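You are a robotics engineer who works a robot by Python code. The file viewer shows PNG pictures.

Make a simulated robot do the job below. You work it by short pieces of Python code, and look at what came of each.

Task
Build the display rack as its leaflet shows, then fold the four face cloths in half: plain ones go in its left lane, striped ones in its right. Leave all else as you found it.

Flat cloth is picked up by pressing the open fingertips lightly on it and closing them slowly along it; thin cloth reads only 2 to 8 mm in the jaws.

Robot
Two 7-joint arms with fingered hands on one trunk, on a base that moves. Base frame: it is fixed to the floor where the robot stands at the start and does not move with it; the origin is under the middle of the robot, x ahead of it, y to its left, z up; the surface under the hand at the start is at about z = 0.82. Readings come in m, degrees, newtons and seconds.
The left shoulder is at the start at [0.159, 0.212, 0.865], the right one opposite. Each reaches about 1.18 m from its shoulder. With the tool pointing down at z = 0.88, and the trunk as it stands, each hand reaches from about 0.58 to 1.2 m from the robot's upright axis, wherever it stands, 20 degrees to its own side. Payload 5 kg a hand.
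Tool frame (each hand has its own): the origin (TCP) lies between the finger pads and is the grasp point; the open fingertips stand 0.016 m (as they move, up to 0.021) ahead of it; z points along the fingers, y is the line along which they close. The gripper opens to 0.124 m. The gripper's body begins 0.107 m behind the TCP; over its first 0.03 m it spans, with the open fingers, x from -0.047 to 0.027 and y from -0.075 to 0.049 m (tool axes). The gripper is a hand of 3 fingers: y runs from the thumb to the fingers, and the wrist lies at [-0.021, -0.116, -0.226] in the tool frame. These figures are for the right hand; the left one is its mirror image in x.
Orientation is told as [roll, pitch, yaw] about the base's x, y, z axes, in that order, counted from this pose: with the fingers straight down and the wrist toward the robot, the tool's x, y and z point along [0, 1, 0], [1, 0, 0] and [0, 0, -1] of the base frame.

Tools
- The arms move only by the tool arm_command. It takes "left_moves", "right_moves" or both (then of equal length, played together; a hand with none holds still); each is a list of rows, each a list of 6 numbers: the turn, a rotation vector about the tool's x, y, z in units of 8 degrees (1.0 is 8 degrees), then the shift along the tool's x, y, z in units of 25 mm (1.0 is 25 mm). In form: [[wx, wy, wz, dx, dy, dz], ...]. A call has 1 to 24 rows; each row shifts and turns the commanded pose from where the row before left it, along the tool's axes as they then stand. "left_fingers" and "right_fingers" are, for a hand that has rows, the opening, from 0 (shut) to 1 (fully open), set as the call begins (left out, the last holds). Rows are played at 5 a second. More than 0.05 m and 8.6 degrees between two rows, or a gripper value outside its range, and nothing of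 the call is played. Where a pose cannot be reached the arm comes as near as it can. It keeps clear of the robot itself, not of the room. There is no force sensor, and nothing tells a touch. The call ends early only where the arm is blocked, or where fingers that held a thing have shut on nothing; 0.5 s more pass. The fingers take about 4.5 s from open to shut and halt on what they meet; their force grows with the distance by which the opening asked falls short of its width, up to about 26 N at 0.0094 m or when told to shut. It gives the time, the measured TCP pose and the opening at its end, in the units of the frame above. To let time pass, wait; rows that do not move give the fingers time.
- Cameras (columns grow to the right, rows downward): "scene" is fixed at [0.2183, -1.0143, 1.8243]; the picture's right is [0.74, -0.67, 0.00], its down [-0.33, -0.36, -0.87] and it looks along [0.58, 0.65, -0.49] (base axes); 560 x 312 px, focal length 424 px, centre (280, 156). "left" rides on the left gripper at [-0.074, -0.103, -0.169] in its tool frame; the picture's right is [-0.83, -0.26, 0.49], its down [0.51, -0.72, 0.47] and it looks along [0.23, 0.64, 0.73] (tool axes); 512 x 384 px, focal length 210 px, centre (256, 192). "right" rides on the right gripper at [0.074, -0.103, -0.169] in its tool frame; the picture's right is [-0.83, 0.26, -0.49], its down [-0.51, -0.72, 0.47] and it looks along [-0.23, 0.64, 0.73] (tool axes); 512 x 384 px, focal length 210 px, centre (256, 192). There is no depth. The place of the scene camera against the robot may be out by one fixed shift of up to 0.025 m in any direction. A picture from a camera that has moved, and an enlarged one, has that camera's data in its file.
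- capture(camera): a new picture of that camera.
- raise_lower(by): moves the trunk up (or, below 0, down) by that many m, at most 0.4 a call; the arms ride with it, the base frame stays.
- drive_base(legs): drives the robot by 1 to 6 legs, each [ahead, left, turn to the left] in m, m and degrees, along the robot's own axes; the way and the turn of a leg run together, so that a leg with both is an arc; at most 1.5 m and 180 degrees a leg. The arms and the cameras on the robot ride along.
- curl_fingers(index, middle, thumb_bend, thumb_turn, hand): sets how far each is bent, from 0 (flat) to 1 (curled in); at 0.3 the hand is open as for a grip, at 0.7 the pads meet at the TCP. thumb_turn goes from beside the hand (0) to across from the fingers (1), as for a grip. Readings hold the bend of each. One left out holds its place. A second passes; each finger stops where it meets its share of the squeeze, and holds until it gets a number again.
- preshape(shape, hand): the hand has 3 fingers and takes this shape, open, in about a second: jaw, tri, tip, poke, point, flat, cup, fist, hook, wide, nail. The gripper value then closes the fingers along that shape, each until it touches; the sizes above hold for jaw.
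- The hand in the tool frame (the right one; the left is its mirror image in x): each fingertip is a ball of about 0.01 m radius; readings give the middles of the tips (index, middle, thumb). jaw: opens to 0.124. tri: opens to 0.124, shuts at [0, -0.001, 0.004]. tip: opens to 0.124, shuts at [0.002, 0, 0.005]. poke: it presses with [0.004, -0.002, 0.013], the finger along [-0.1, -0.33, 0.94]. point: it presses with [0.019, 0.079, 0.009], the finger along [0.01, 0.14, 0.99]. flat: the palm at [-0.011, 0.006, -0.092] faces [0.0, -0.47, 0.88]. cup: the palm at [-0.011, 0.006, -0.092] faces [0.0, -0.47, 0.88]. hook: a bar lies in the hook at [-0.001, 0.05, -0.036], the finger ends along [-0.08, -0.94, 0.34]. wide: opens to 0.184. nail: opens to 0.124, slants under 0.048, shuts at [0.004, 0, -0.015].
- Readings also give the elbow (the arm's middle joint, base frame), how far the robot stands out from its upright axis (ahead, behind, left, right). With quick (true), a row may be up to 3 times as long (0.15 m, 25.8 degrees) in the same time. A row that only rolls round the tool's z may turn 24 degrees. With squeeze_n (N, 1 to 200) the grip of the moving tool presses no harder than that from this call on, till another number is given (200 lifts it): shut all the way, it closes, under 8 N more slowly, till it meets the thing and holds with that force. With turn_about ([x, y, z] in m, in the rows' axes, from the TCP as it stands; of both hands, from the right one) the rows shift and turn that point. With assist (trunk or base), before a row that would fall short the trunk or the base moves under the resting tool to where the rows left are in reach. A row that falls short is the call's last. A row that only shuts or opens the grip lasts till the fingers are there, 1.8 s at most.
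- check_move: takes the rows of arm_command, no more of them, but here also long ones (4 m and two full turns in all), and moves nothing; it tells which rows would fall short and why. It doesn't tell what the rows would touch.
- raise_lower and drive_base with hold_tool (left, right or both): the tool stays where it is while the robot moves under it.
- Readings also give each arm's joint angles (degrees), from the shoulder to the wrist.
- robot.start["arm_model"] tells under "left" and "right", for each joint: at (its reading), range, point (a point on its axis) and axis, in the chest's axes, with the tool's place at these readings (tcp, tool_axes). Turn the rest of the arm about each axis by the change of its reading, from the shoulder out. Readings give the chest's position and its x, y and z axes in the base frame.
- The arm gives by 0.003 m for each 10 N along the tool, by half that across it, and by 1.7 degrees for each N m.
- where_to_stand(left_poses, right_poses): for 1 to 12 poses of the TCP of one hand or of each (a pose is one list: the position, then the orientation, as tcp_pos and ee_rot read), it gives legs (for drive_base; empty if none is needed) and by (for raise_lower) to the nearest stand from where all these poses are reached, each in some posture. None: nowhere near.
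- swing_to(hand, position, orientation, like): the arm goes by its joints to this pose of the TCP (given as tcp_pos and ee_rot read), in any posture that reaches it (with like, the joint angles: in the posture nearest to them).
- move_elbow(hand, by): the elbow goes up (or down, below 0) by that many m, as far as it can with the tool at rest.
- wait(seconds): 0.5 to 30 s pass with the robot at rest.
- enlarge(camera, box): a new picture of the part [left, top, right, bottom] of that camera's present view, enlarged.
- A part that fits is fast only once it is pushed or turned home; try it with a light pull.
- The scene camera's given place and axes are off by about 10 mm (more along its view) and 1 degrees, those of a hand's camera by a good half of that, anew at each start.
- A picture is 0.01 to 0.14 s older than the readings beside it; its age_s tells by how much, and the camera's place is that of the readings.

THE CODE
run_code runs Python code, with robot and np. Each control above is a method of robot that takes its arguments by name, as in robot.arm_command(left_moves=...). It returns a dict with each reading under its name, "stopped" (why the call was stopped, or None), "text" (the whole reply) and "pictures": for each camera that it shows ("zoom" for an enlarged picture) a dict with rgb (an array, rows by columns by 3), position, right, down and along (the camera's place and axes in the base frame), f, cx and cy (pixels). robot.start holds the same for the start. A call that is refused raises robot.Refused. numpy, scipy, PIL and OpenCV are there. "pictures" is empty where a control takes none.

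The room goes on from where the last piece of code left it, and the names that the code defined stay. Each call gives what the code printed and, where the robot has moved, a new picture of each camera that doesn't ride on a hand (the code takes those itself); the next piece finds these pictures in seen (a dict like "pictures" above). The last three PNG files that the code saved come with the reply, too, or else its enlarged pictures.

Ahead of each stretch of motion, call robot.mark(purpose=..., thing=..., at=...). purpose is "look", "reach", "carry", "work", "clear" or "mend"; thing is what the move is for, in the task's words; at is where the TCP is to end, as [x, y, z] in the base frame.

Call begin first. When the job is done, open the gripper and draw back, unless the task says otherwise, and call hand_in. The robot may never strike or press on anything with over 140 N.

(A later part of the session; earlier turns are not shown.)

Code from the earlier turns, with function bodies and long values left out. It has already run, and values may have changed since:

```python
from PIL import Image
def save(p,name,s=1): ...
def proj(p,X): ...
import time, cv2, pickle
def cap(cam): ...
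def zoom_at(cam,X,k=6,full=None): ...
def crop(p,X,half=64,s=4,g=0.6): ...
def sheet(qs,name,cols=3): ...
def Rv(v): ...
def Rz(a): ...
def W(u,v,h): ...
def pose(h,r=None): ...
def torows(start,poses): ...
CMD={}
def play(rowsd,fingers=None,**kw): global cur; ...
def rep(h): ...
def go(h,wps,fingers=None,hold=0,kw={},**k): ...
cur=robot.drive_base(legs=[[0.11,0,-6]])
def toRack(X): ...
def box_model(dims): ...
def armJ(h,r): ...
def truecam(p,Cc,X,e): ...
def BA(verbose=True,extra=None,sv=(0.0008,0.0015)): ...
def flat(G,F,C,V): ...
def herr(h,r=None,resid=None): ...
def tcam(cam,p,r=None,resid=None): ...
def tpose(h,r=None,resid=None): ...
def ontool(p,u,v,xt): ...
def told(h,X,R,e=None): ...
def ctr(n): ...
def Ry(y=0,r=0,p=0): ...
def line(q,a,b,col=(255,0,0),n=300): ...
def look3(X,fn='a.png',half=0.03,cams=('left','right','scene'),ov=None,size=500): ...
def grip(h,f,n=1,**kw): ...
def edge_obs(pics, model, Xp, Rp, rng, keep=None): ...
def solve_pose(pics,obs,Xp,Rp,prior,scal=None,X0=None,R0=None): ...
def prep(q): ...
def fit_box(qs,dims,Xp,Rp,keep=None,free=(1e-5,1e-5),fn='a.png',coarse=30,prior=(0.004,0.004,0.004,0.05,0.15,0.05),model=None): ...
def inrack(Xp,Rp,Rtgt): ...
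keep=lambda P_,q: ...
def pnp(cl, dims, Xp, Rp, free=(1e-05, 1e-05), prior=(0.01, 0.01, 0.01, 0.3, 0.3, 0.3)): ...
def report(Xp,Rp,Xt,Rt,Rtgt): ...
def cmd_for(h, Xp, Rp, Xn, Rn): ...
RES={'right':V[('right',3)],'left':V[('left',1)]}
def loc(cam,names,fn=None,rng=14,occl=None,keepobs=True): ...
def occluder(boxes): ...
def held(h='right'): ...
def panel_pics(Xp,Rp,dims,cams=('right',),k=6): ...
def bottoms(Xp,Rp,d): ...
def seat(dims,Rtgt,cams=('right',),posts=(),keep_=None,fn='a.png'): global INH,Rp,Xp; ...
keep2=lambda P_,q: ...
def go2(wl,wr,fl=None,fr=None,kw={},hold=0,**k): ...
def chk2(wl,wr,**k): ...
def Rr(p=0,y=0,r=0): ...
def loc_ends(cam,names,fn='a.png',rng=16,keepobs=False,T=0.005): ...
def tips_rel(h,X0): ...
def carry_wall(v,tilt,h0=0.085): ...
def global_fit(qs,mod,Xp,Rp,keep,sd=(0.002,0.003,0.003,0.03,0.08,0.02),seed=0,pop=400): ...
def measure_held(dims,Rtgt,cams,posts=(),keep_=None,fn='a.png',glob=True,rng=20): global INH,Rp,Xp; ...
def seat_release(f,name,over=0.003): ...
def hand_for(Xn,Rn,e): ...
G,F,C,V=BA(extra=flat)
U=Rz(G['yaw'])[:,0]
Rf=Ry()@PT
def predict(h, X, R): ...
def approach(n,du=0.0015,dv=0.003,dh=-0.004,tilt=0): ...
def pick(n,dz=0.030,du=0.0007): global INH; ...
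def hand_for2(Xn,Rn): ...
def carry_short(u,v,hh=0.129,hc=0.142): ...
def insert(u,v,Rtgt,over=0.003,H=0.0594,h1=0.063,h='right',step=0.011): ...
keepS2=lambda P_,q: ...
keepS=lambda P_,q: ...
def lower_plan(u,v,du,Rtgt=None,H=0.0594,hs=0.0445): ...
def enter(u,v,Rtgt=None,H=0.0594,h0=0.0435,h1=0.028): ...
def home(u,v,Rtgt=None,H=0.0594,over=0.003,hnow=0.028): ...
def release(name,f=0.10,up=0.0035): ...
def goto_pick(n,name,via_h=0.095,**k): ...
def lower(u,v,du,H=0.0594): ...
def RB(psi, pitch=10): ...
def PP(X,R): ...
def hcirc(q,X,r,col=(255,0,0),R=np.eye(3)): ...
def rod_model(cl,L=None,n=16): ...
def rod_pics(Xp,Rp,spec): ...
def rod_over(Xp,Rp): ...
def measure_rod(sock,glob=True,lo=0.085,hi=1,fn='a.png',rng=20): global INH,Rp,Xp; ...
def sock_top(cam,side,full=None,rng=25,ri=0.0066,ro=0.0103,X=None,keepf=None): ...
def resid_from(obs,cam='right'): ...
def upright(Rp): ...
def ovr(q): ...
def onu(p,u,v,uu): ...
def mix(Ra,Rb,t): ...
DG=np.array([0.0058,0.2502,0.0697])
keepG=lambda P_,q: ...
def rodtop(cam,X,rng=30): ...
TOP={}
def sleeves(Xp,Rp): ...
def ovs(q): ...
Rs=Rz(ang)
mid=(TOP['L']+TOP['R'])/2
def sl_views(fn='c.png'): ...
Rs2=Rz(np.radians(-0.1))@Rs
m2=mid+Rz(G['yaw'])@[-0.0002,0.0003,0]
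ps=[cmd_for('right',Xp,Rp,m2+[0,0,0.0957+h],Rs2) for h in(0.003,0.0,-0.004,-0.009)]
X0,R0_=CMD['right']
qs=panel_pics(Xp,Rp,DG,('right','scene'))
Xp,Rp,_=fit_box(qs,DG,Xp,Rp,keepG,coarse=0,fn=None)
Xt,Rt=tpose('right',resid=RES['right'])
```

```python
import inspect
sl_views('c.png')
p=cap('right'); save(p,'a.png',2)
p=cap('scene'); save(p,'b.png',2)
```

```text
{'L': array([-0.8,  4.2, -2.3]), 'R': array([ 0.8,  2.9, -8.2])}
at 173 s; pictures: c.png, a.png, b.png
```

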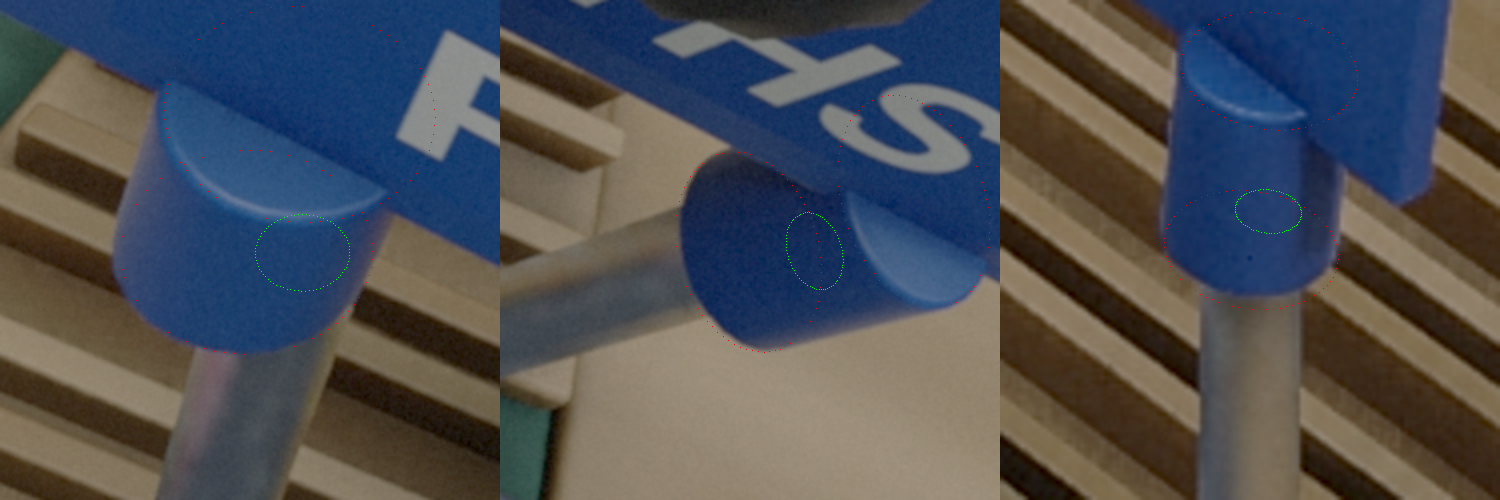

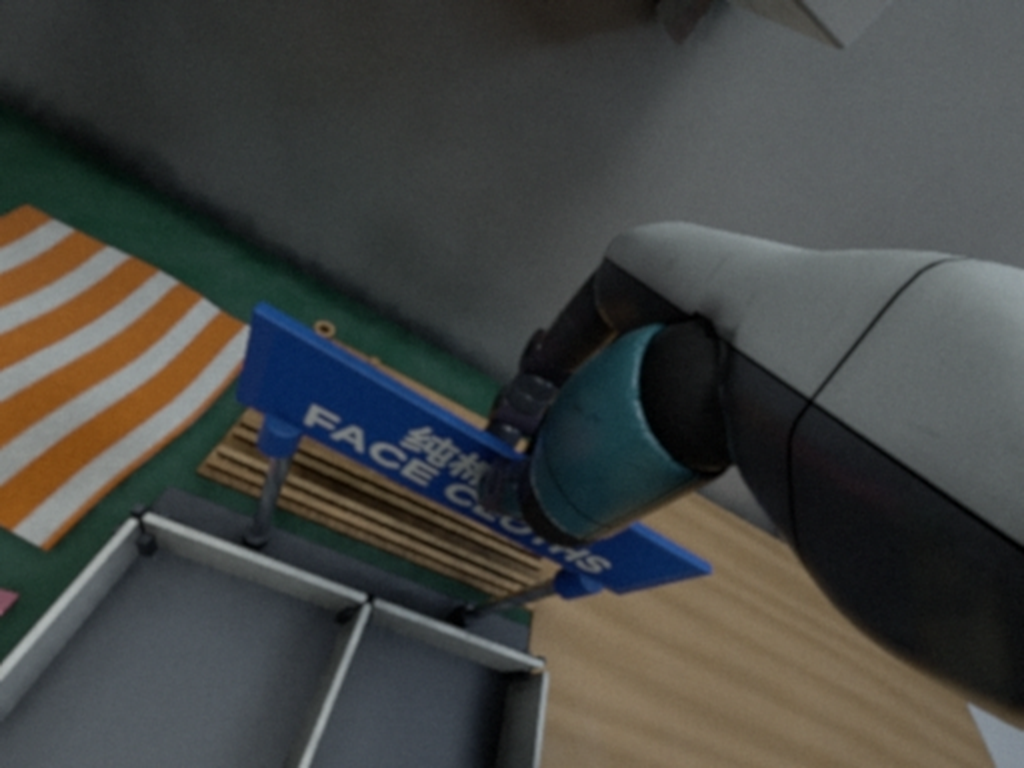

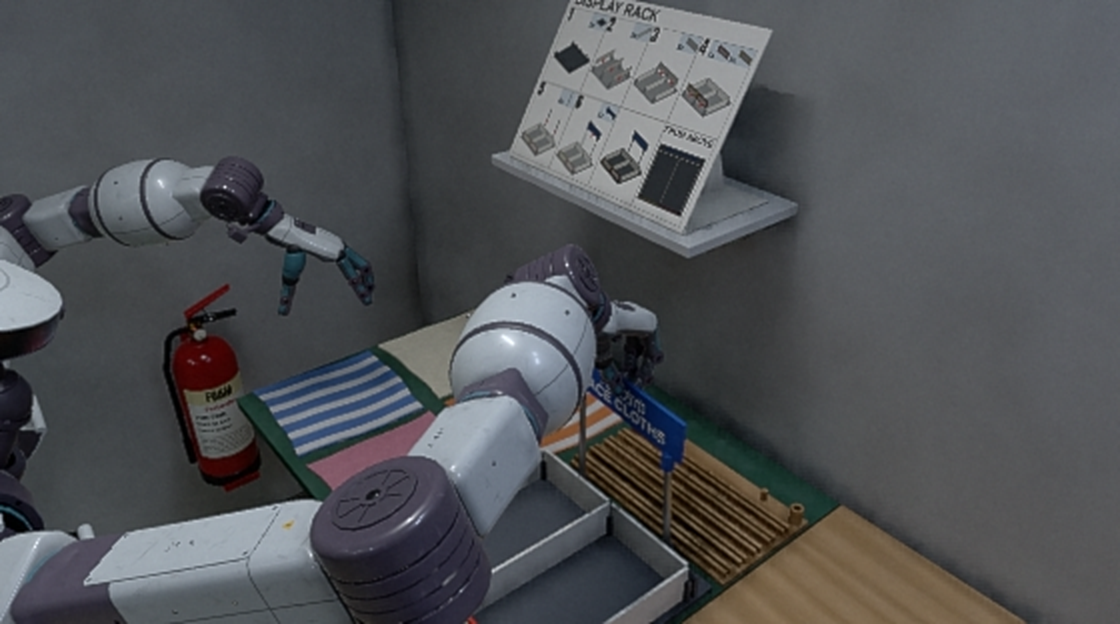

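```python
Xp,Rp=held()
RG=Rz(G['yaw'])
X0,R0=CMD['right']
d1=RG@np.array([0.0003,-0.001,0.002]); d2=RG@np.array([0.0012,-0.0038,0.002])
robot.mark(purpose='mend',thing='sign',at=(X0+d2).tolist())
go('right',[(X0+d1,R0),(X0+d2,R0)],n=3,ease=False,blend=0.0005)
Xp,Rp=held(); sl_views('c.png')
```

```text
t=173.5 right [ 0.9725 -0.3389  1.1075] [-0.2, -4.8, -4.9] gap 0.0003 off [-0.7291 -0.316   0.5562] mm [ 0.  -0.2 -0.2] q [151.7, 46.4, -111.8, 92.1, -101.0, 59.3, -130.6] elbz 1.315
{'L': array([1.6, 0.5, 0.4]), 'R': array([ 2.8, -0.8, -5.2])}
at 174 s; pictures: scene, c.png
```

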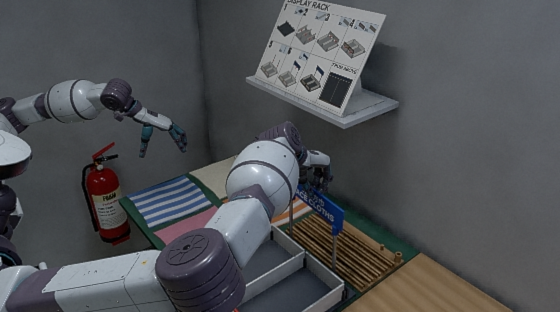

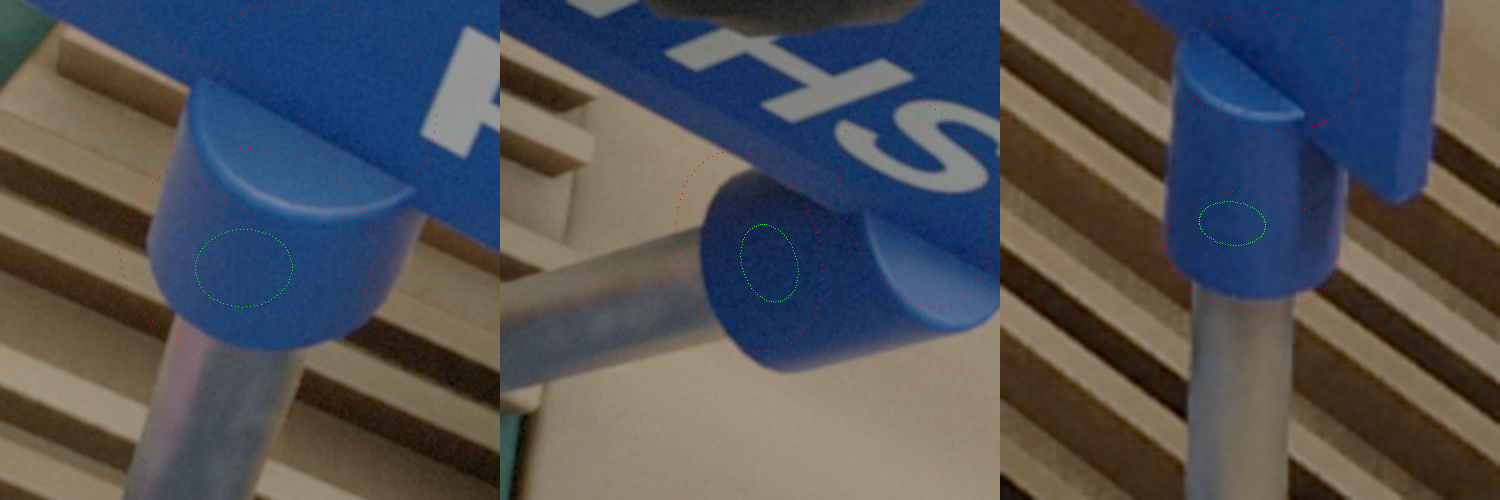

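```python
measure_held(DG,Rs,('right','scene'),keep_=keepG,fn='a.png')
sl_views('c.png')
p=cap('left'); save(p,'b.png',2)
```

```text
global [np.float64(0.718), np.float64(0.718), np.float64(0.718), np.float64(0.717)]
fit n 67 med px 0.48 sd mm [0.09 0.14 0.12] deg [0.08 0.08 0.06] dims [0.0058 0.2502 0.0697]
in tool mm [-1.4  0.1 -9.2] deg [4.1  0.69 1.37]
in rack [ 0.1712 -0.0018  0.2822] [ 0.45 -1.04 -0.89]
bottom corner [179.4 123.7 213.6]
bottom corner [ 165.5 -126.1  211.4]
{'L': array([ 4.4, -1.6, -1.6]), 'R': array([ 1.3, -2.8, -3.4])}
at 174 s; pictures: a.png, c.png, b.png
```

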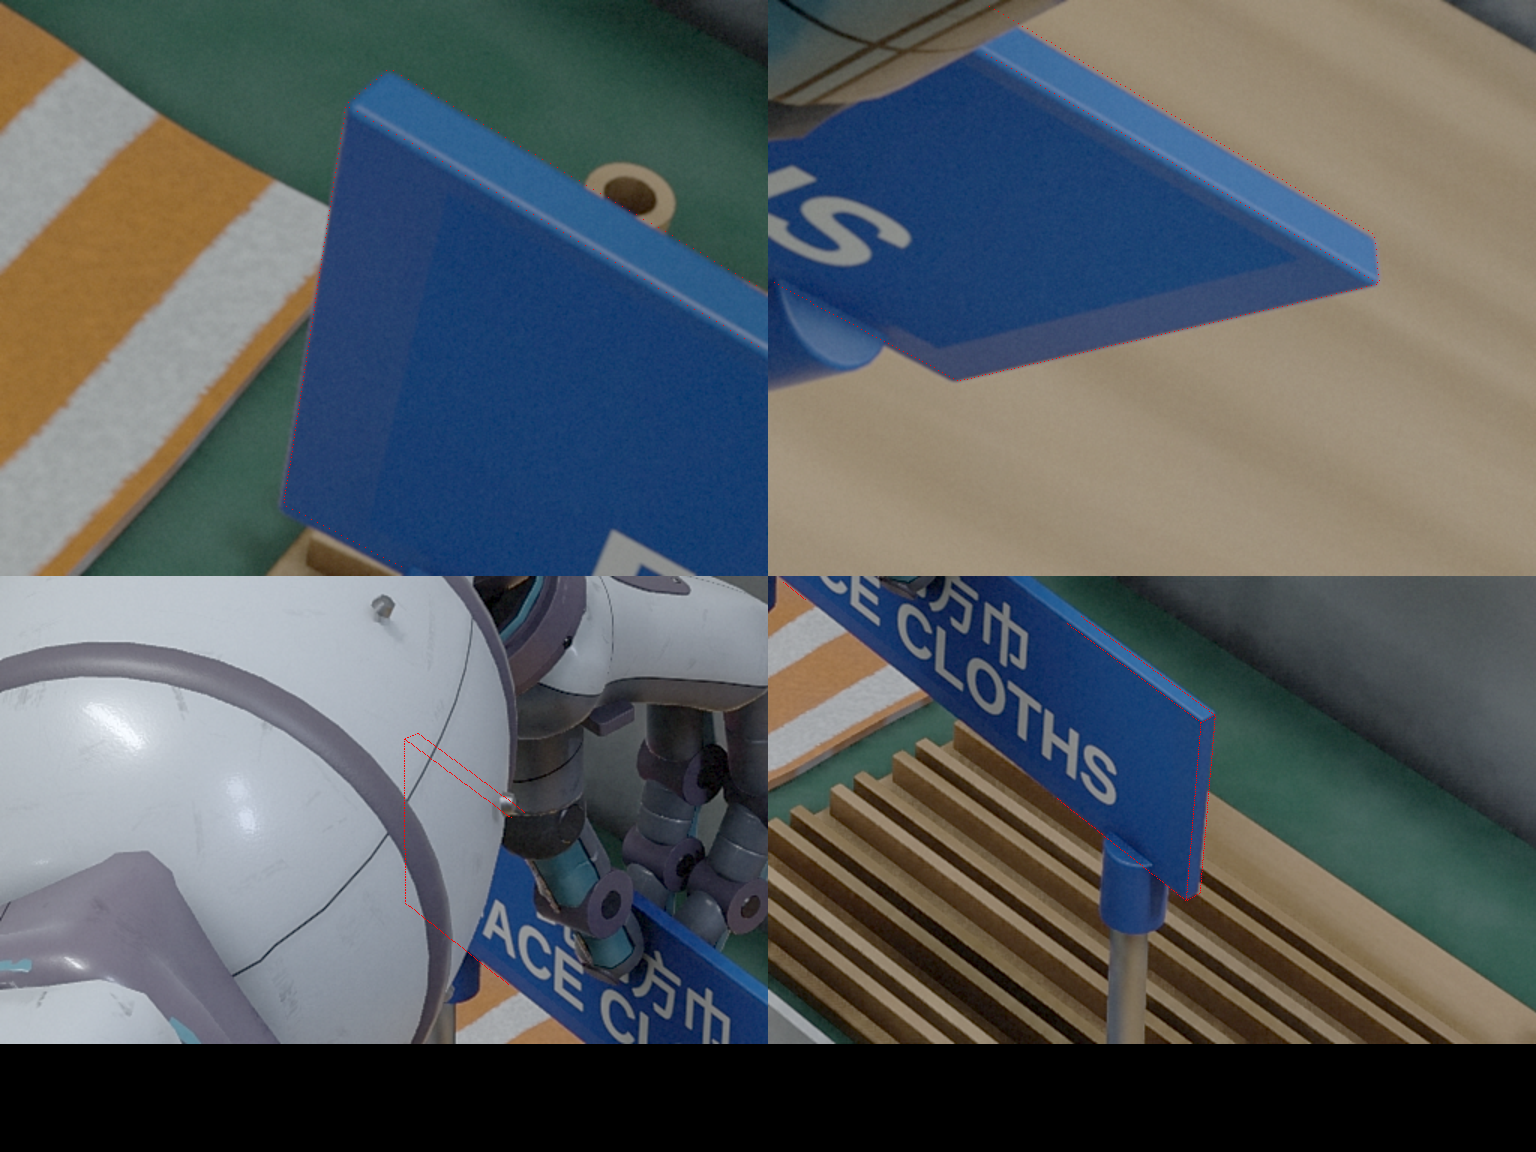

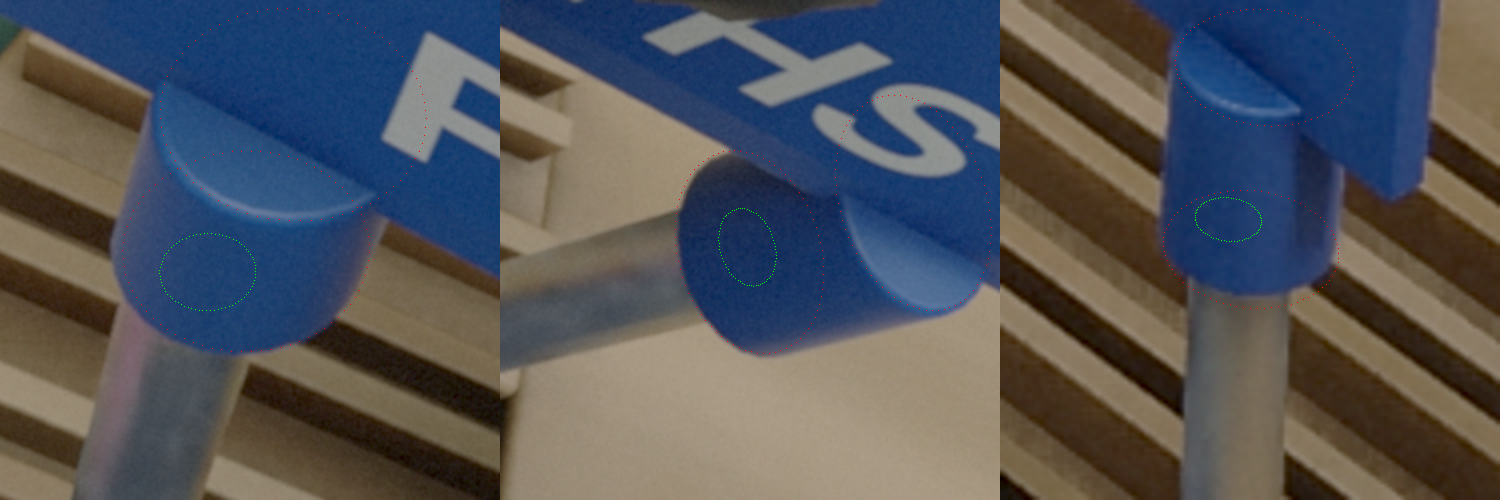

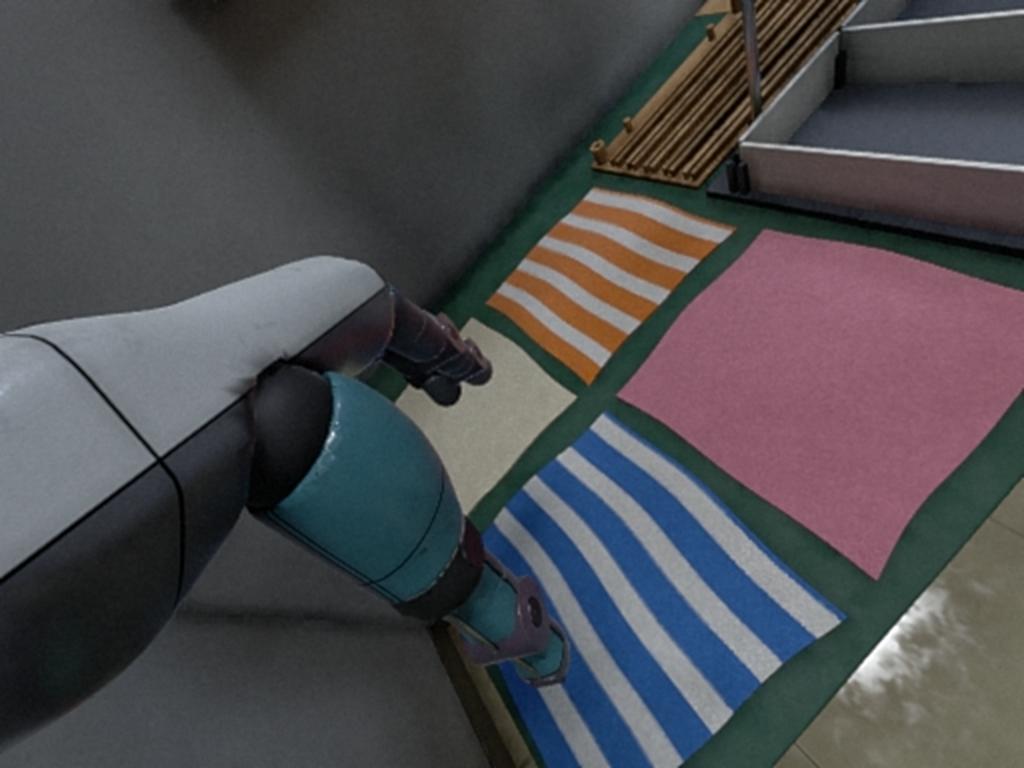

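```python
base=W(0.1742,0.1001,0.0)
qa=[]
for cam,X in(('left',base+[0,0,0.035]),('left',base+[0,0,0.135]),('scene',TOP['L']-[0,0,0.01])):
    f_=cap(cam); fc=tcam(cam,f_,resid=RES.get(cam)); print(cam,proj(fc,X),proj(fc,TOP['L']))
    z=tcam(cam,zoom_at(cam,proj(fc,X),6,f_),resid=RES.get(cam)); hp=125 if cam!='scene' else 80
    q=crop(z,X,hp,250/hp)
    for t in np.linspace(0,1,12): hcirc(q,base+(TOP['L']-base)*t,0.0055,(0,255,0))
    for s,Xs_ in sleeves(Xp,Rp).items(): hcirc(q,Xs_,0.0103,R=Rp)
    qa.append(q)
sheet(qa,'c.png'); print(RES)
```

```text
left [378.8366  59.7399] [372.1722 -18.493 ]
left [374.9662  13.5755] [372.1722 -18.493 ]
scene [291.3919 201.8842] [291.4251 199.3298]
{'right': array([ 0.0002,  0.0001, -0.0009,  0.0023, -0.0007, -0.0005]), 'left': array([ 0.0001, -0.    ,  0.0005,  0.    , -0.0007, -0.0003])}
at 174 s; pictures: c.png
```

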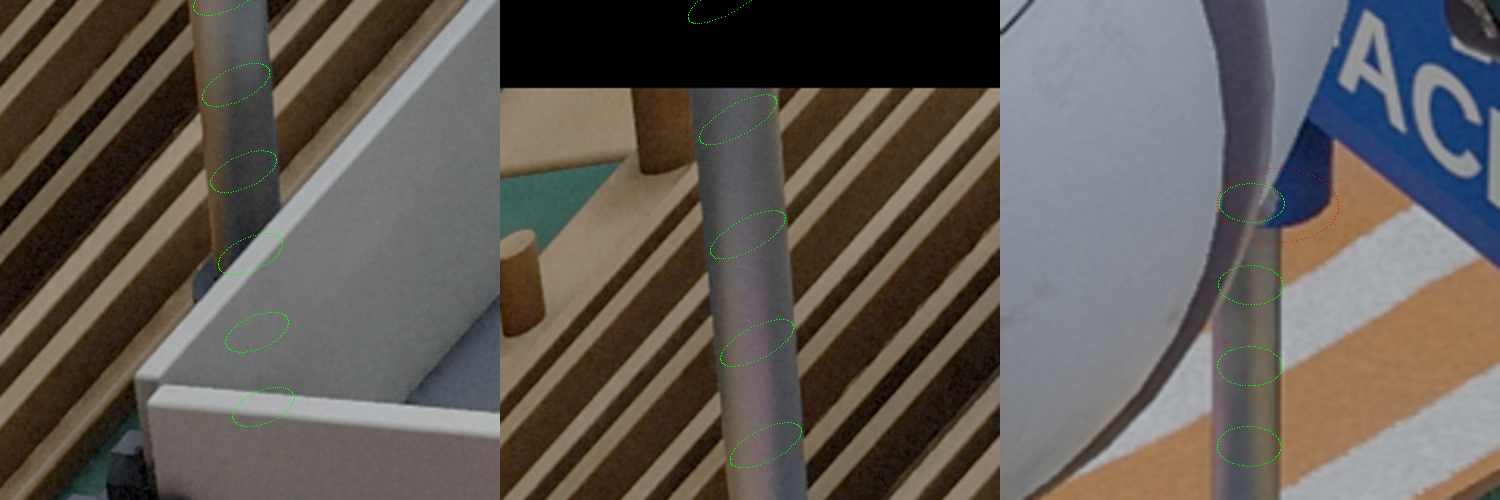

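```python
Xp,Rp=held()
S_=sleeves(Xp,Rp); cm=(S_['L']+S_['R'])/2
Rn=Rv(np.array([0,0,np.radians(0.8)]))@Rp
Rn=Rv(-U*np.radians(0.3))@Rn
tg=(TOP['L']+TOP['R'])/2+RG@np.array([0.0004,-0.0003,-0.0025])
Xn=tg-Rn@np.array([0,0,-0.0957])
print({s:((X-TOP[s])@RG*1000).round(1) for s,X in sleeves(Xn,Rn).items()})
c=cmd_for('right',Xp,Rp,Xn,Rn)
go('right',[c],n=2,ease=False)
Xp,Rp=held(); sl_views('c.png')
```

```text
{'L': array([ 0.6,  0.4, -2.1]), 'R': array([ 0.2, -1. , -2.9])}
t=174.5 right [ 0.97   -0.3361  1.107 ] [-0.2, -4.8, -4.3] gap 0.0003 off [-0.8919  0.0531  0.0589] mm [ 0.3 -0.3 -0.4] q [151.7, 46.6, -111.7, 92.6, -101.0, 59.2, -130.8] elbz 1.315
{'L': array([ 0.7,  1.1, -2.1]), 'R': array([-0.3, -0.1, -3.9])}
at 175 s; pictures: scene, c.png
```

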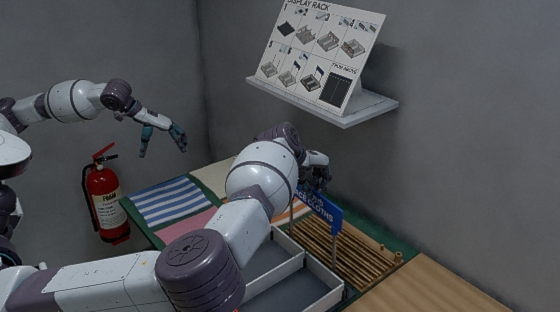

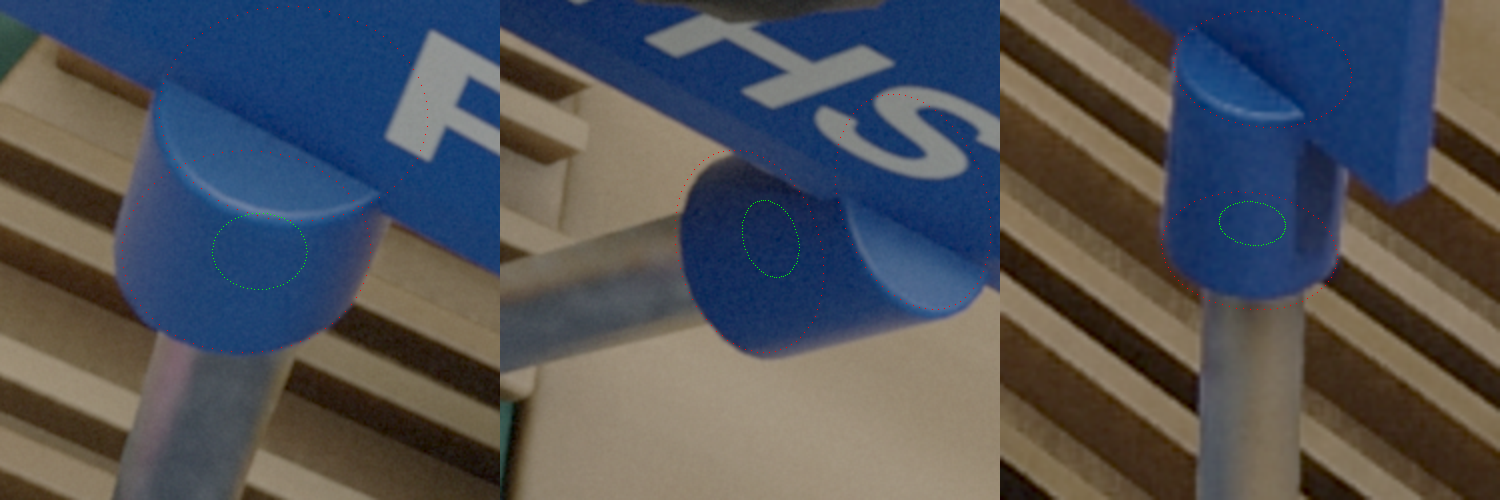

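```python
X0,R0=CMD['right']
robot.mark(purpose='carry',thing='sign',at=(X0+[0,0,-0.02]).tolist())
go('right',[(X0+RG@np.array([0,-0.0006,-0.008]),R0)],n=3,ease=False)
Xp,Rp=held(); sl_views('c.png')
```

```text
t=175.4 right [ 0.97   -0.3368  1.0987] [-0.7, -4.8, -4.3] gap 0.0003 off [-0.8597 -0.0478 -0.2411] mm [-0.2 -0.2 -0.4] q [151.3, 46.7, -111.9, 93.1, -102.0, 59.0, -130.3] elbz 1.312
{'L': array([  0.9,  -0.3, -11.3]), 'R': array([ -0.3,  -1.6, -11.3])}
at 175 s; pictures: scene, c.png
```

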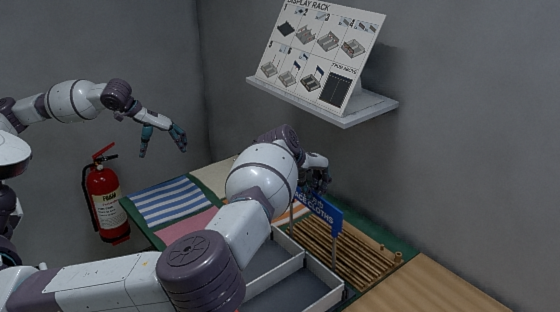

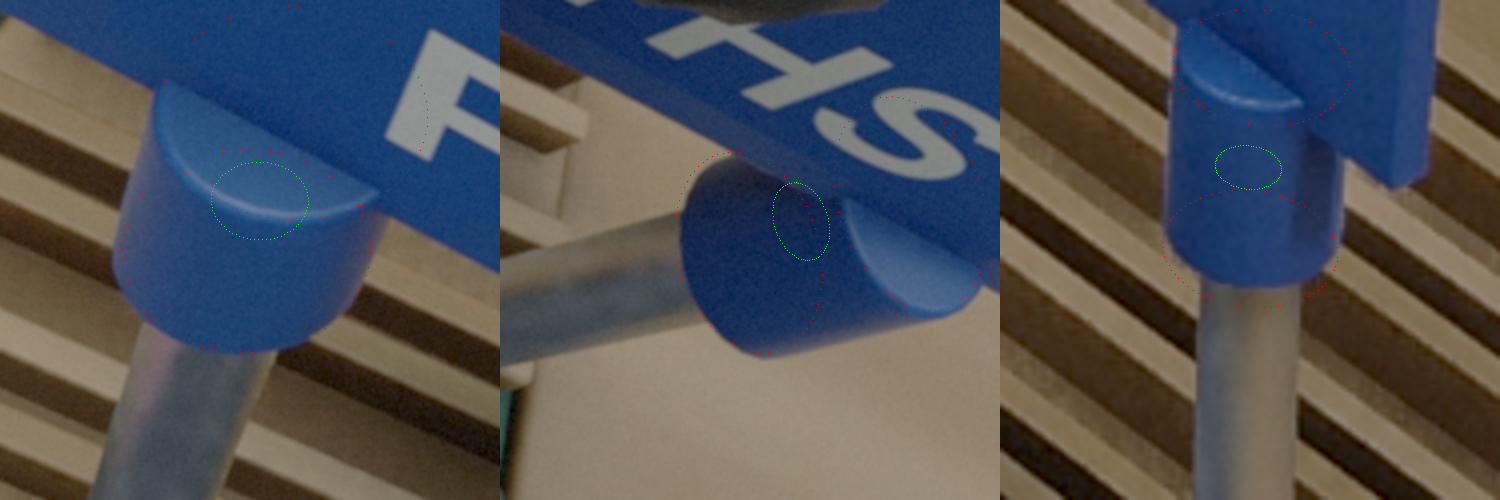

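```python
Xp,Rp=held()
Rn=mix(Rp,Rf,0.75)
tg=W(0.1732,0.0,0.189-0.0225)
Xn=tg-Rn@np.array([0,0,-0.0957])
print({s:(toRack(X)*1000).round(1) for s,X in sleeves(Xn,Rn).items()})
c=cmd_for('right',Xp,Rp,Xn,Rn); print((c[0]-CMD['right'][0])*1000)
robot.mark(purpose='work',thing='sign',at=c[0].tolist())
go('right',[c],n=4,ease=False)
Xp,Rp=held(); sl_views('c.png')
```

```text
{'L': array([174.3, 100.1, 166.5]), 'R': array([ 172.1, -100.1,  166.5])}
[  3.9195  -0.4319 -11.2082]
t=176.5 right [ 0.9743 -0.3377  1.087 ] [-0.6, -4.1, -2.0] gap 0.0003 off [-0.4792 -0.5159 -0.7329] mm [-0.1 -0.3 -0.1] q [149.9, 46.7, -111.5, 91.9, -100.6, 57.6, -133.7] elbz 1.3049
{'L': array([  0.2,  -0.7, -22.9]), 'R': array([  7.1,  -2.2, -23.1])}
at 177 s; pictures: scene, c.png
```

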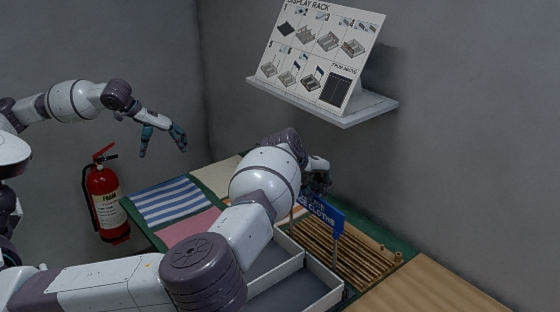

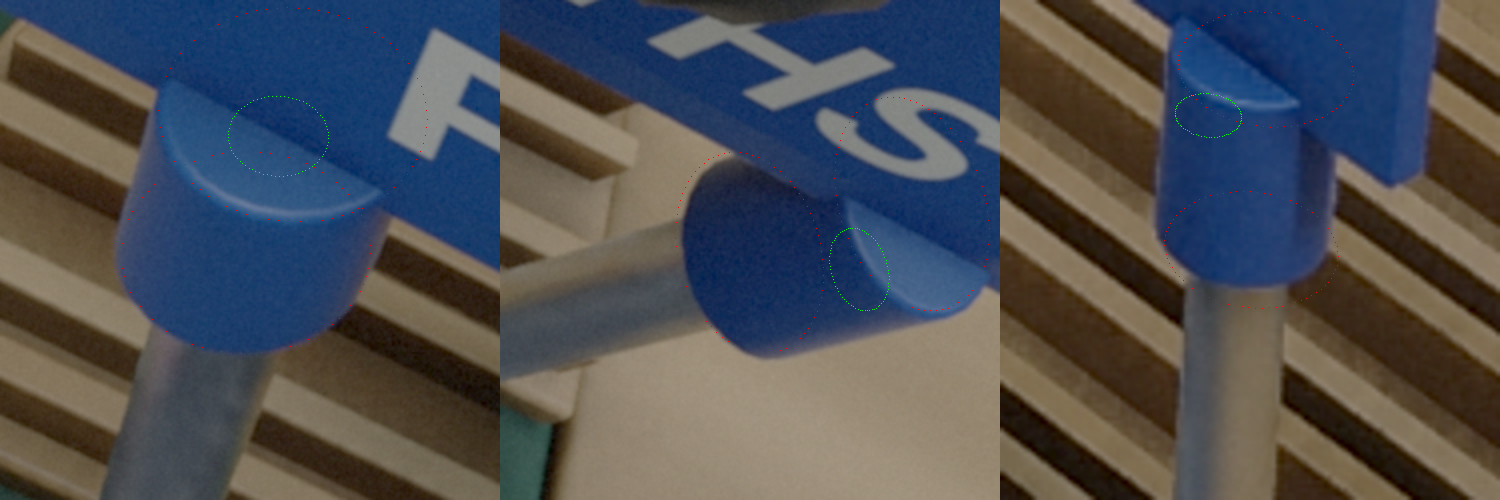

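```python
X0,R0=CMD['right']
go('right',[(X0+[0,0,-0.007],R0)],n=3,ease=False)
Xp,Rp=held(); sl_views('c.png')
```

```text
t=177.4 right [ 0.9728 -0.3374  1.084 ] [-0.6, -4.2, -2.0] gap 0.0003 off [-1.9792 -0.2159  3.2671] mm [-0.1 -0.4 -0.1] q [149.6, 46.9, -111.5, 92.3, -101.1, 57.3, -133.3] elbz 1.303
{'L': array([ -1.2,  -0.5, -25.9]), 'R': array([  5.7,  -2. , -26.1])}
at 177 s; pictures: scene, c.png
```

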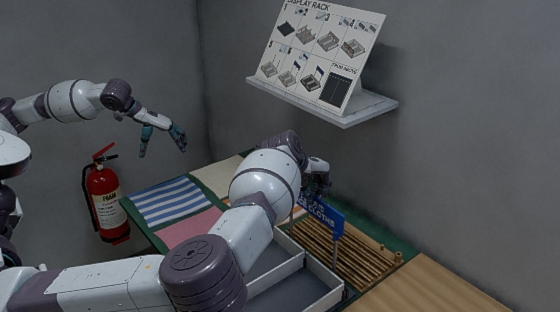

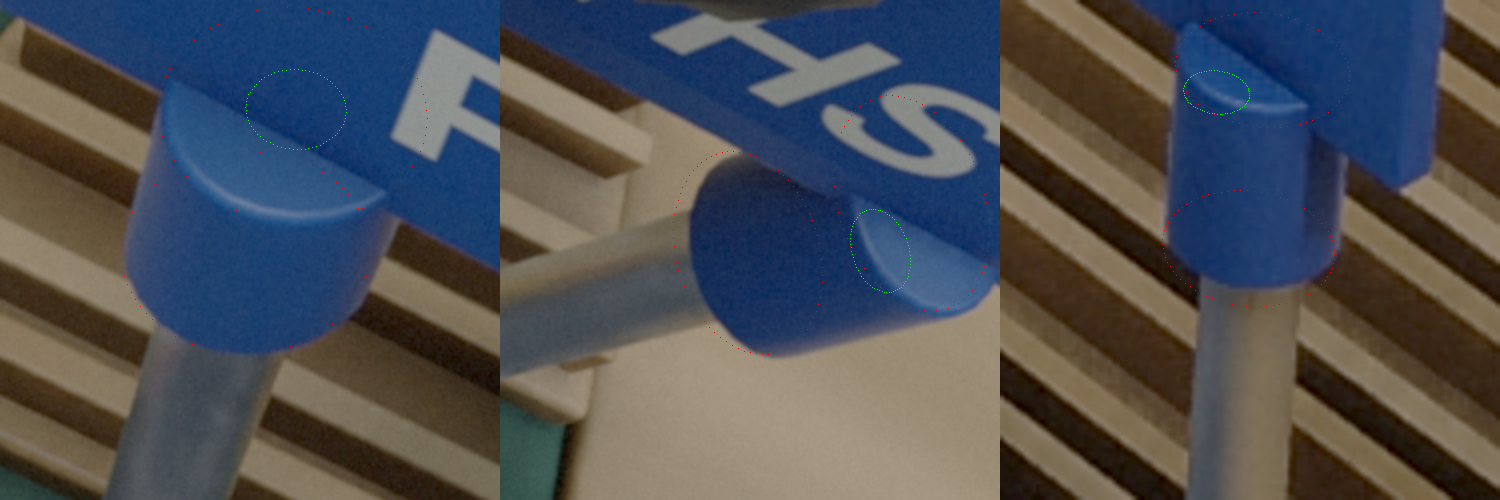

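```python
X0,R0=CMD['right']
go('right',[(X0+[0.001,0,-0.007],R0)],n=2,ease=False)
measure_held(DG,Rf,('right','scene'),keep_=keepG,fn='a.png')
sl_views('c.png')
```

```text
t=178.2 right [ 0.9735 -0.3365  1.0837] [-0.5, -4.5, -2.0] gap 0.0005 off [-2.2792  0.6841  9.9671] mm [-0.  -0.7 -0.1] q [149.4, 46.8, -111.4, 92.2, -101.4, 57.1, -133.1] elbz 1.302
global [np.float64(0.72), np.float64(0.719), np.float64(0.719), np.float64(0.718)]
fit n 63 med px 0.65 sd mm [0.08 0.13 0.11] deg [0.08 0.08 0.05] dims [0.0058 0.2502 0.0697]
in tool mm [ -1.4   0.2 -10. ] deg [4.03 0.11 1.6 ]
in rack [0.1723 0.0007 0.2592] [-0.39 -0.8  -0.57]
bottom corner [174.5 125.3 188.6]
bottom corner [ 172.  -124.8  190.3]
{'L': array([  0.5,  -0.3, -26.2]), 'R': array([  6.5,  -1.8, -24.8])}
at 178 s; pictures: scene, a.png, c.png
```

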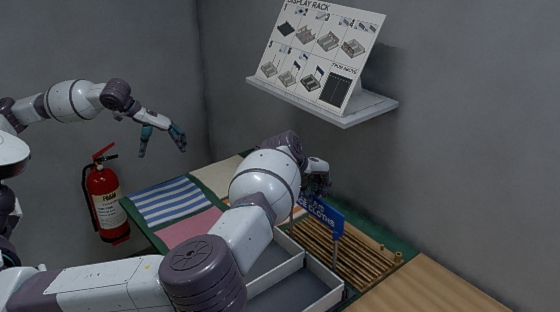

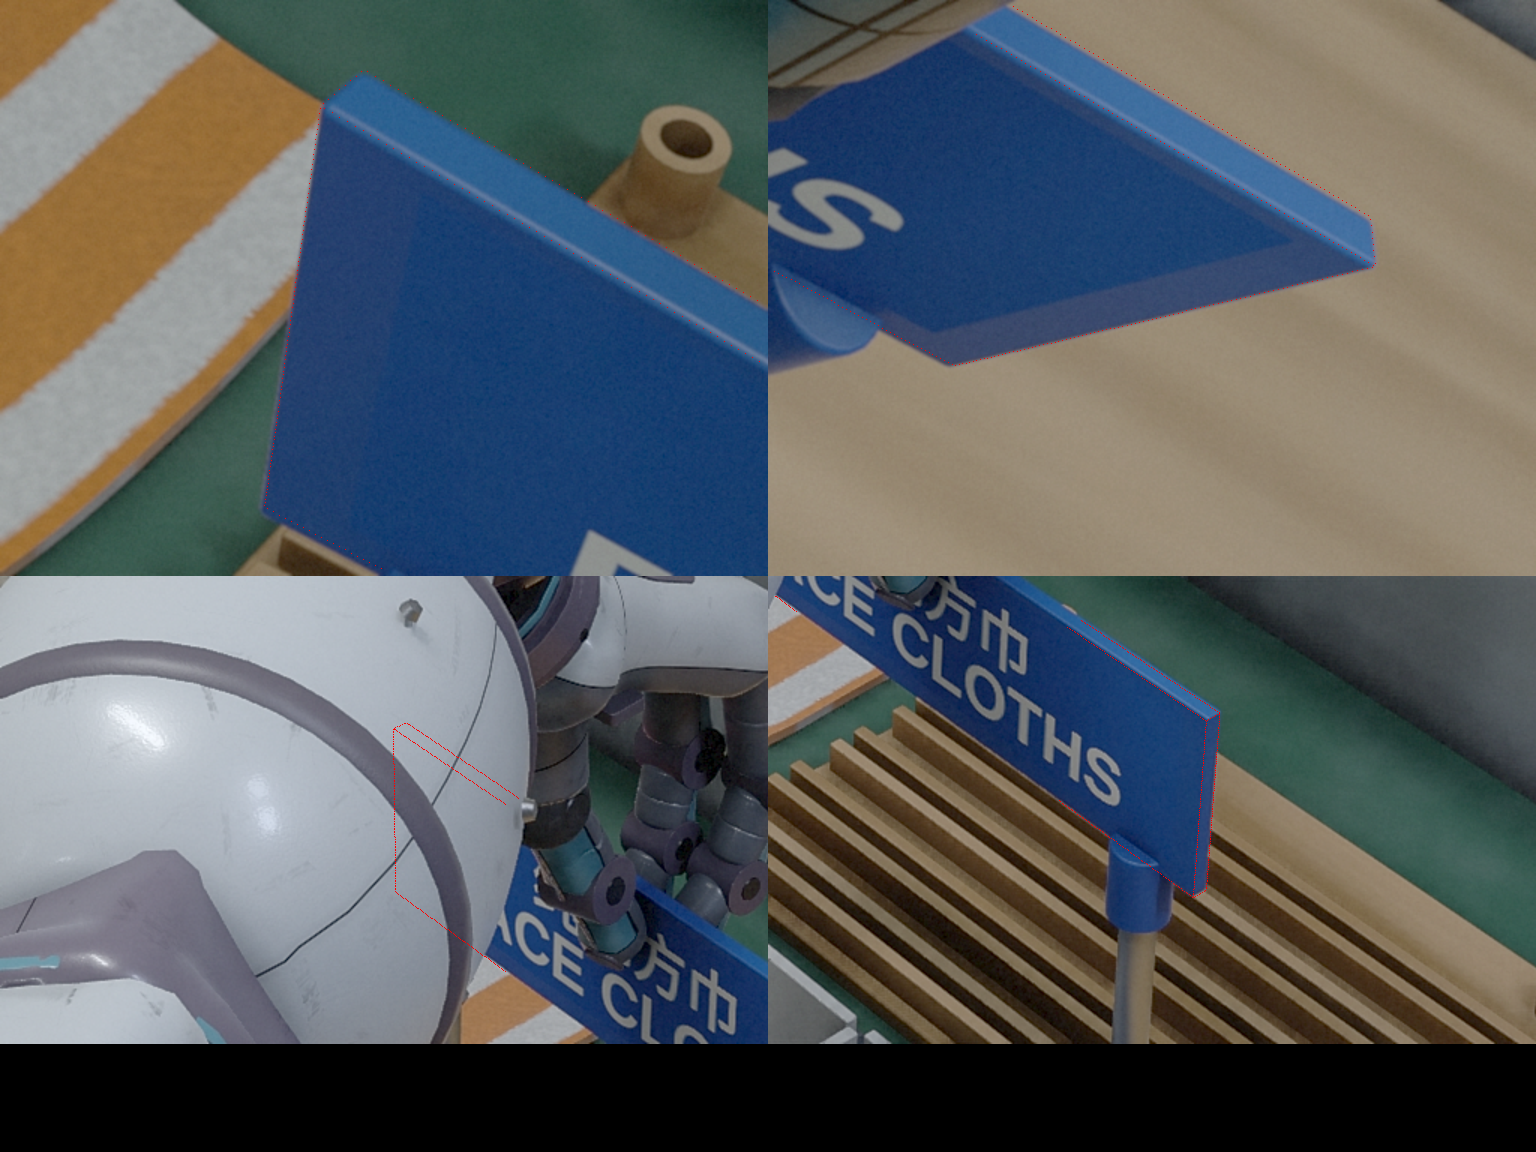

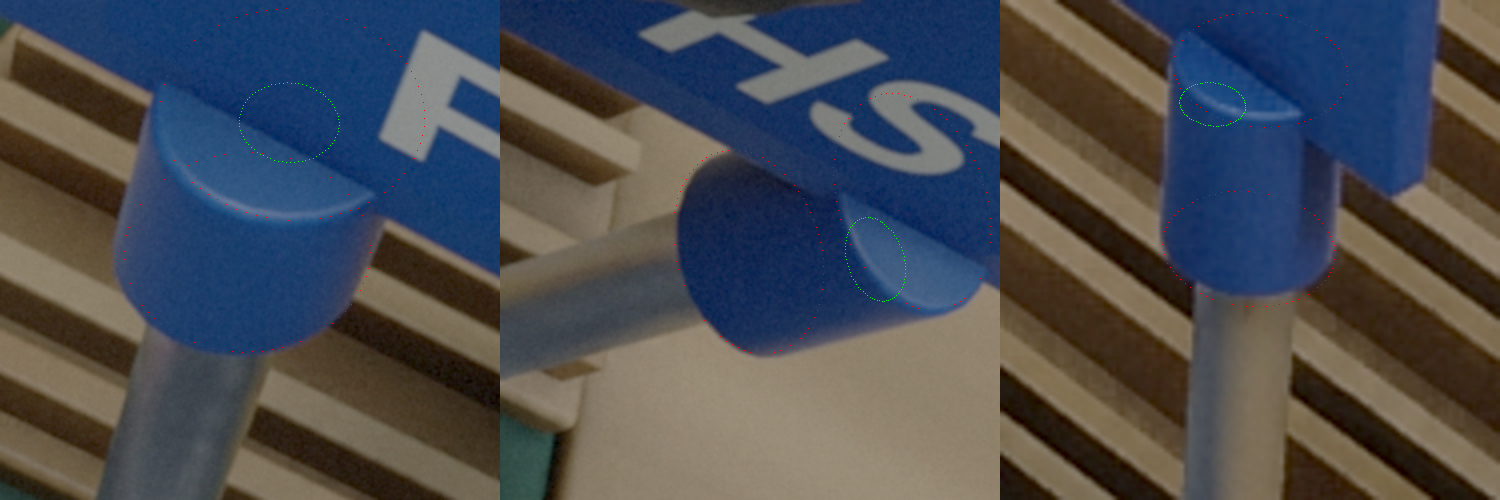

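```python
X,R=pose('right'); X0,R0=CMD['right']
robot.mark(purpose='clear',thing='sign',at=(X+[0.001,0,0.001]).tolist())
go('right',[(np.array([X[0]+0.001,X[1],X[2]+0.0005]),R0)],n=2,ease=False)
grip('right',0.2)
for h in('left','right'):
    print(h,[j['range'] for j in robot.start['arm_model'][h]['joints']] if 'joints' in robot.start['arm_model'][h] else robot.start['arm_model'][h])
print({k:v for k,v in cur.items() if k not in('pictures','text')})
```

```text
t=179.0 right [ 0.9733 -0.3363  1.0843] [-0.6, -4.1, -2.0] gap 0.0005 off [-1.2  0.2  0.1] mm [-0.1 -0.3 -0.1] q [150.0, 46.7, -112.0, 92.2, -100.8, 57.2, -133.3] elbz 1.3049
t=180.5 right [ 0.9732 -0.3364  1.0845] [-0.6, -4.1, -2.0] gap 0.0255 off [-1.3  0.1  0.3] mm [-0.1 -0.3 -0.1] q [150.0, 46.7, -112.0, 92.2, -100.8, 57.3, -133.2] elbz 1.3049
[[0.0074, 0.0219, 0.0053], [-0.0155, 0.0208, 0.0049], [-0.0004, -0.0242, 0.0031]]
left {'at': [163.5, 44.42, -66.07, 108.43, 88.75, -108.31, 62.3], 'range': [[-66.0, 170.0], [-23.0, 147.0], [-147.0, 147.0], [2.0, 144.0], [-164.0, 164.0], [-115.0, 115.0], [-172.0, 172.0]], 'point': [[0.02, 0.1279, 0.0], [0.02, 0.2117, 0.0], [0.0491, 0.3122, 0.0983], [0.1096, 0.5231, 0.3538], [0.0773, 0.4208, 0.4525], [-0.001, 0.1683, 0.595], [0.0536, 0.1682, 0.5885]], 'axis': [[0.0, -1.0, 0.0], [-0.9588, 0.0, 0.284], [-0.2029, -0.6999, -0.6848], [0.957, -0.2898, 0.0126], [0.2608, 0.8406, -0.4747], [-0.106, -0.4638, -0.8796], [-0.9929, 0.0014, 0.1189]], 'slides': [False, False, False, False, False, False, False], 'tcp': [0.2418, 0.1467, 0.5224], 'tool_axes': [[0.0015, 1.0, 0.001], [0.6925, -0.0018, 0.7214], [0.7214, -0.0004, -0.6925]]}
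right {'at': [159.11, 69.57, -51.64, 107.08, -87.32, 114.93, -143.3], 'range': [[-66.0, 170.0], [-23.0, 147.0], [-147.0, 147.0], [2.0, 144.0], [-164.0, 164.0], [-115.0, 115.0], [-172.0, 172.0]], 'point': [[0.02, -0.128, 0.0], [0.02, -0.2117, 0.0], [0.0379, -0.3462, 0.0468], [0.0681, -0.6502, 0.1886], [0.021, -0.6036, 0.3185], [-0.0812, -0.4424, 0.5503], [-0.0266, -0.4422, 0.5442]], 'axis': [[0.0, -1.0, 0.0], [0.9342, 0.0, -0.3566], [0.1245, -0.9371, 0.3261], [-0.94, -0.2167, -0.2637], [-0.3403, 0.5368, 0.772], [-0.0696, 0.8044, -0.59], [0.9938, 0.0046, -0.111]], 'slides': [False, False, False, False, False, False, False], 'tcp': [0.1621, -0.4198, 0.4797], 'tool_axes': [[-0.0041, 1.0, 0.0048], [0.6868, -0.0007, 0.7269], [0.7268, 0.0063, -0.6868]]}
{'stopped': None, 'time_s': 180.5, 'left_tcp_pos': [0.7988, 0.2408, 1.0607], 'left_ee_rot': [0.1, -0.1, -24.7], 'left_finger_gap': 0.1237, 'left_shape': 'jaw', 'left_bend': [0.3, 0.3, 0.3, 0.97], 'left_fingertips': [[-0.009, 0.0708, 0.0043], [0.0163, 0.0718, 0.0052], [0.0002, -0.0721, 0.002]], 'left_joint angles': [130.3, 75.6, -80.8, 122.0, 82.4, -70.4, 30.0], 'left_elbow': [0.419, 0.633, 1.181], 'right_tcp_pos': [0.9732, -0.3364, 1.0845], 'right_ee_rot': [-0.6, -4.1, -2.0], 'right_finger_gap': 0.0255, 'right_shape': 'jaw', 'right_bend': [0.62, 0.62, 0.62, 1.0], 'right_fingertips': [[0.0074, 0.0219, 0.0053], [-0.0155, 0.0208, 0.0049], [-0.0004, -0.0242, 0.0031]], 'right_joint angles': [150.0, 46.7, -112.0, 92.2, -100.8, 57.3, -133.2], 'right_elbow': [0.4631, -0.581, 1.3049], "right joints allow a turn about the tool's z of": [150.0, -20.0], 'trunk travel left (down, up)': [-0.348, 0.216], 'robot x, y, heading': [0.1162, -0.0082, -6.3], 'stands out': [0.96, 0.28, 0.75, 0.63], 'chest position': [0.1835, -0.0128, 1.1658], 'chest axes':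 [[0.8373, -0.0867, -0.5398], [0.103, 0.9947, 0.0], [0.5369, -0.0556, 0.8418]]}
at 181 s; pictures: scene
```

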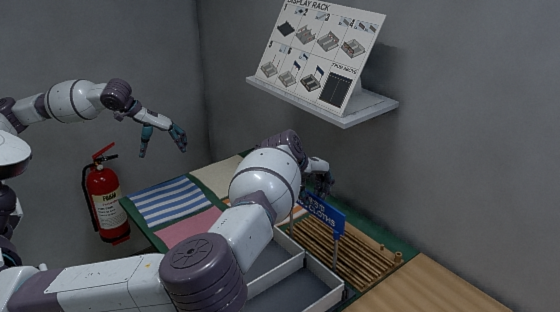

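```python
def ortho(ps,x0=0.58,x1=1.28,y0=-0.2,y1=0.48,res=0.0007,z=0.828):
    # top-down view (x up, y left) from calibrated pictures; later pictures overwrite earlier ones
    xs=np.arange(x1,x0,-res); ys=np.arange(y1,y0,-res); Xg,Yg=np.meshgrid(xs,ys,indexing='ij'); P=np.stack([Xg,Yg,np.full_like(Xg,z)],-1).reshape(-1,3)
    out=np.zeros(Xg.shape+(3,),np.uint8)
    for p in ps:
        uv=proj(p,P).reshape(Xg.shape+(2,)).astype(np.float32); H_,W_=p['rgb'].shape[:2]; fr=((P-p['position'])@np.array(p['along'])).reshape(Xg.shape)>0
        m=fr&(uv[...,0]>1)&(uv[...,0]<W_-1)&(uv[...,1]>1)&(uv[...,1]<H_-1)
        im=cv2.remap(np.ascontiguousarray(p['rgb']),uv[...,0]-0.5,uv[...,1]-0.5,cv2.INTER_LINEAR); out[m]=im[m]
    return dict(rgb=out,x1=x1,y1=y1,res=res,z=z)
def opx(o,X): X=np.atleast_2d(X); return np.c_[(o['y1']-X[:,1])/o['res'],(o['x1']-X[:,0])/o['res']]
def oxy(o,uv): uv=np.atleast_2d(uv); return np.c_[o['x1']-uv[:,1]*o['res'],o['y1']-uv[:,0]*o['res']]
def tiles(cam,P,k=3):
    # enlarged tiles that cover the points P
    full=cap(cam); fc=tcam(cam,full,resid=RES.get(cam)); H_,W_=full['rgb'].shape[:2]; uv=proj(fc,P); lo=np.maximum(uv.min(0),0); hi=np.minimum(uv.max(0),[W_,H_]); out=[fc]
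    w,h_=W_/k*0.95,H_/k*0.95
    for cx in np.linspace(lo[0]+w/2,hi[0]-w/2,max(1,int(np.ceil((hi[0]-lo[0])/w)))):
        for cy in np.linspace(lo[1]+h_/2,hi[1]-h_/2,max(1,int(np.ceil((hi[1]-lo[1])/h_)))):
            out.append(tcam(cam,zoom_at(cam,np.array([cx,cy]),k,full),resid=RES.get(cam)))
    return out
box=np.array([[x,y,0.828] for x in(0.6,1.25) for y in(-0.18,0.46)])
TL=tiles('left',box,3); TS=tiles('scene',box,5)
oL=ortho(TL); oS=ortho(TS)
Image.fromarray(oL['rgb']).save('a.png'); Image.fromarray(oS['rgb']).save('b.png'); print(len(TL),len(TS),oL['rgb'].shape)
```

```text
10 10 (1001, 972, 3)
at 181 s; pictures: a.png, b.png
```

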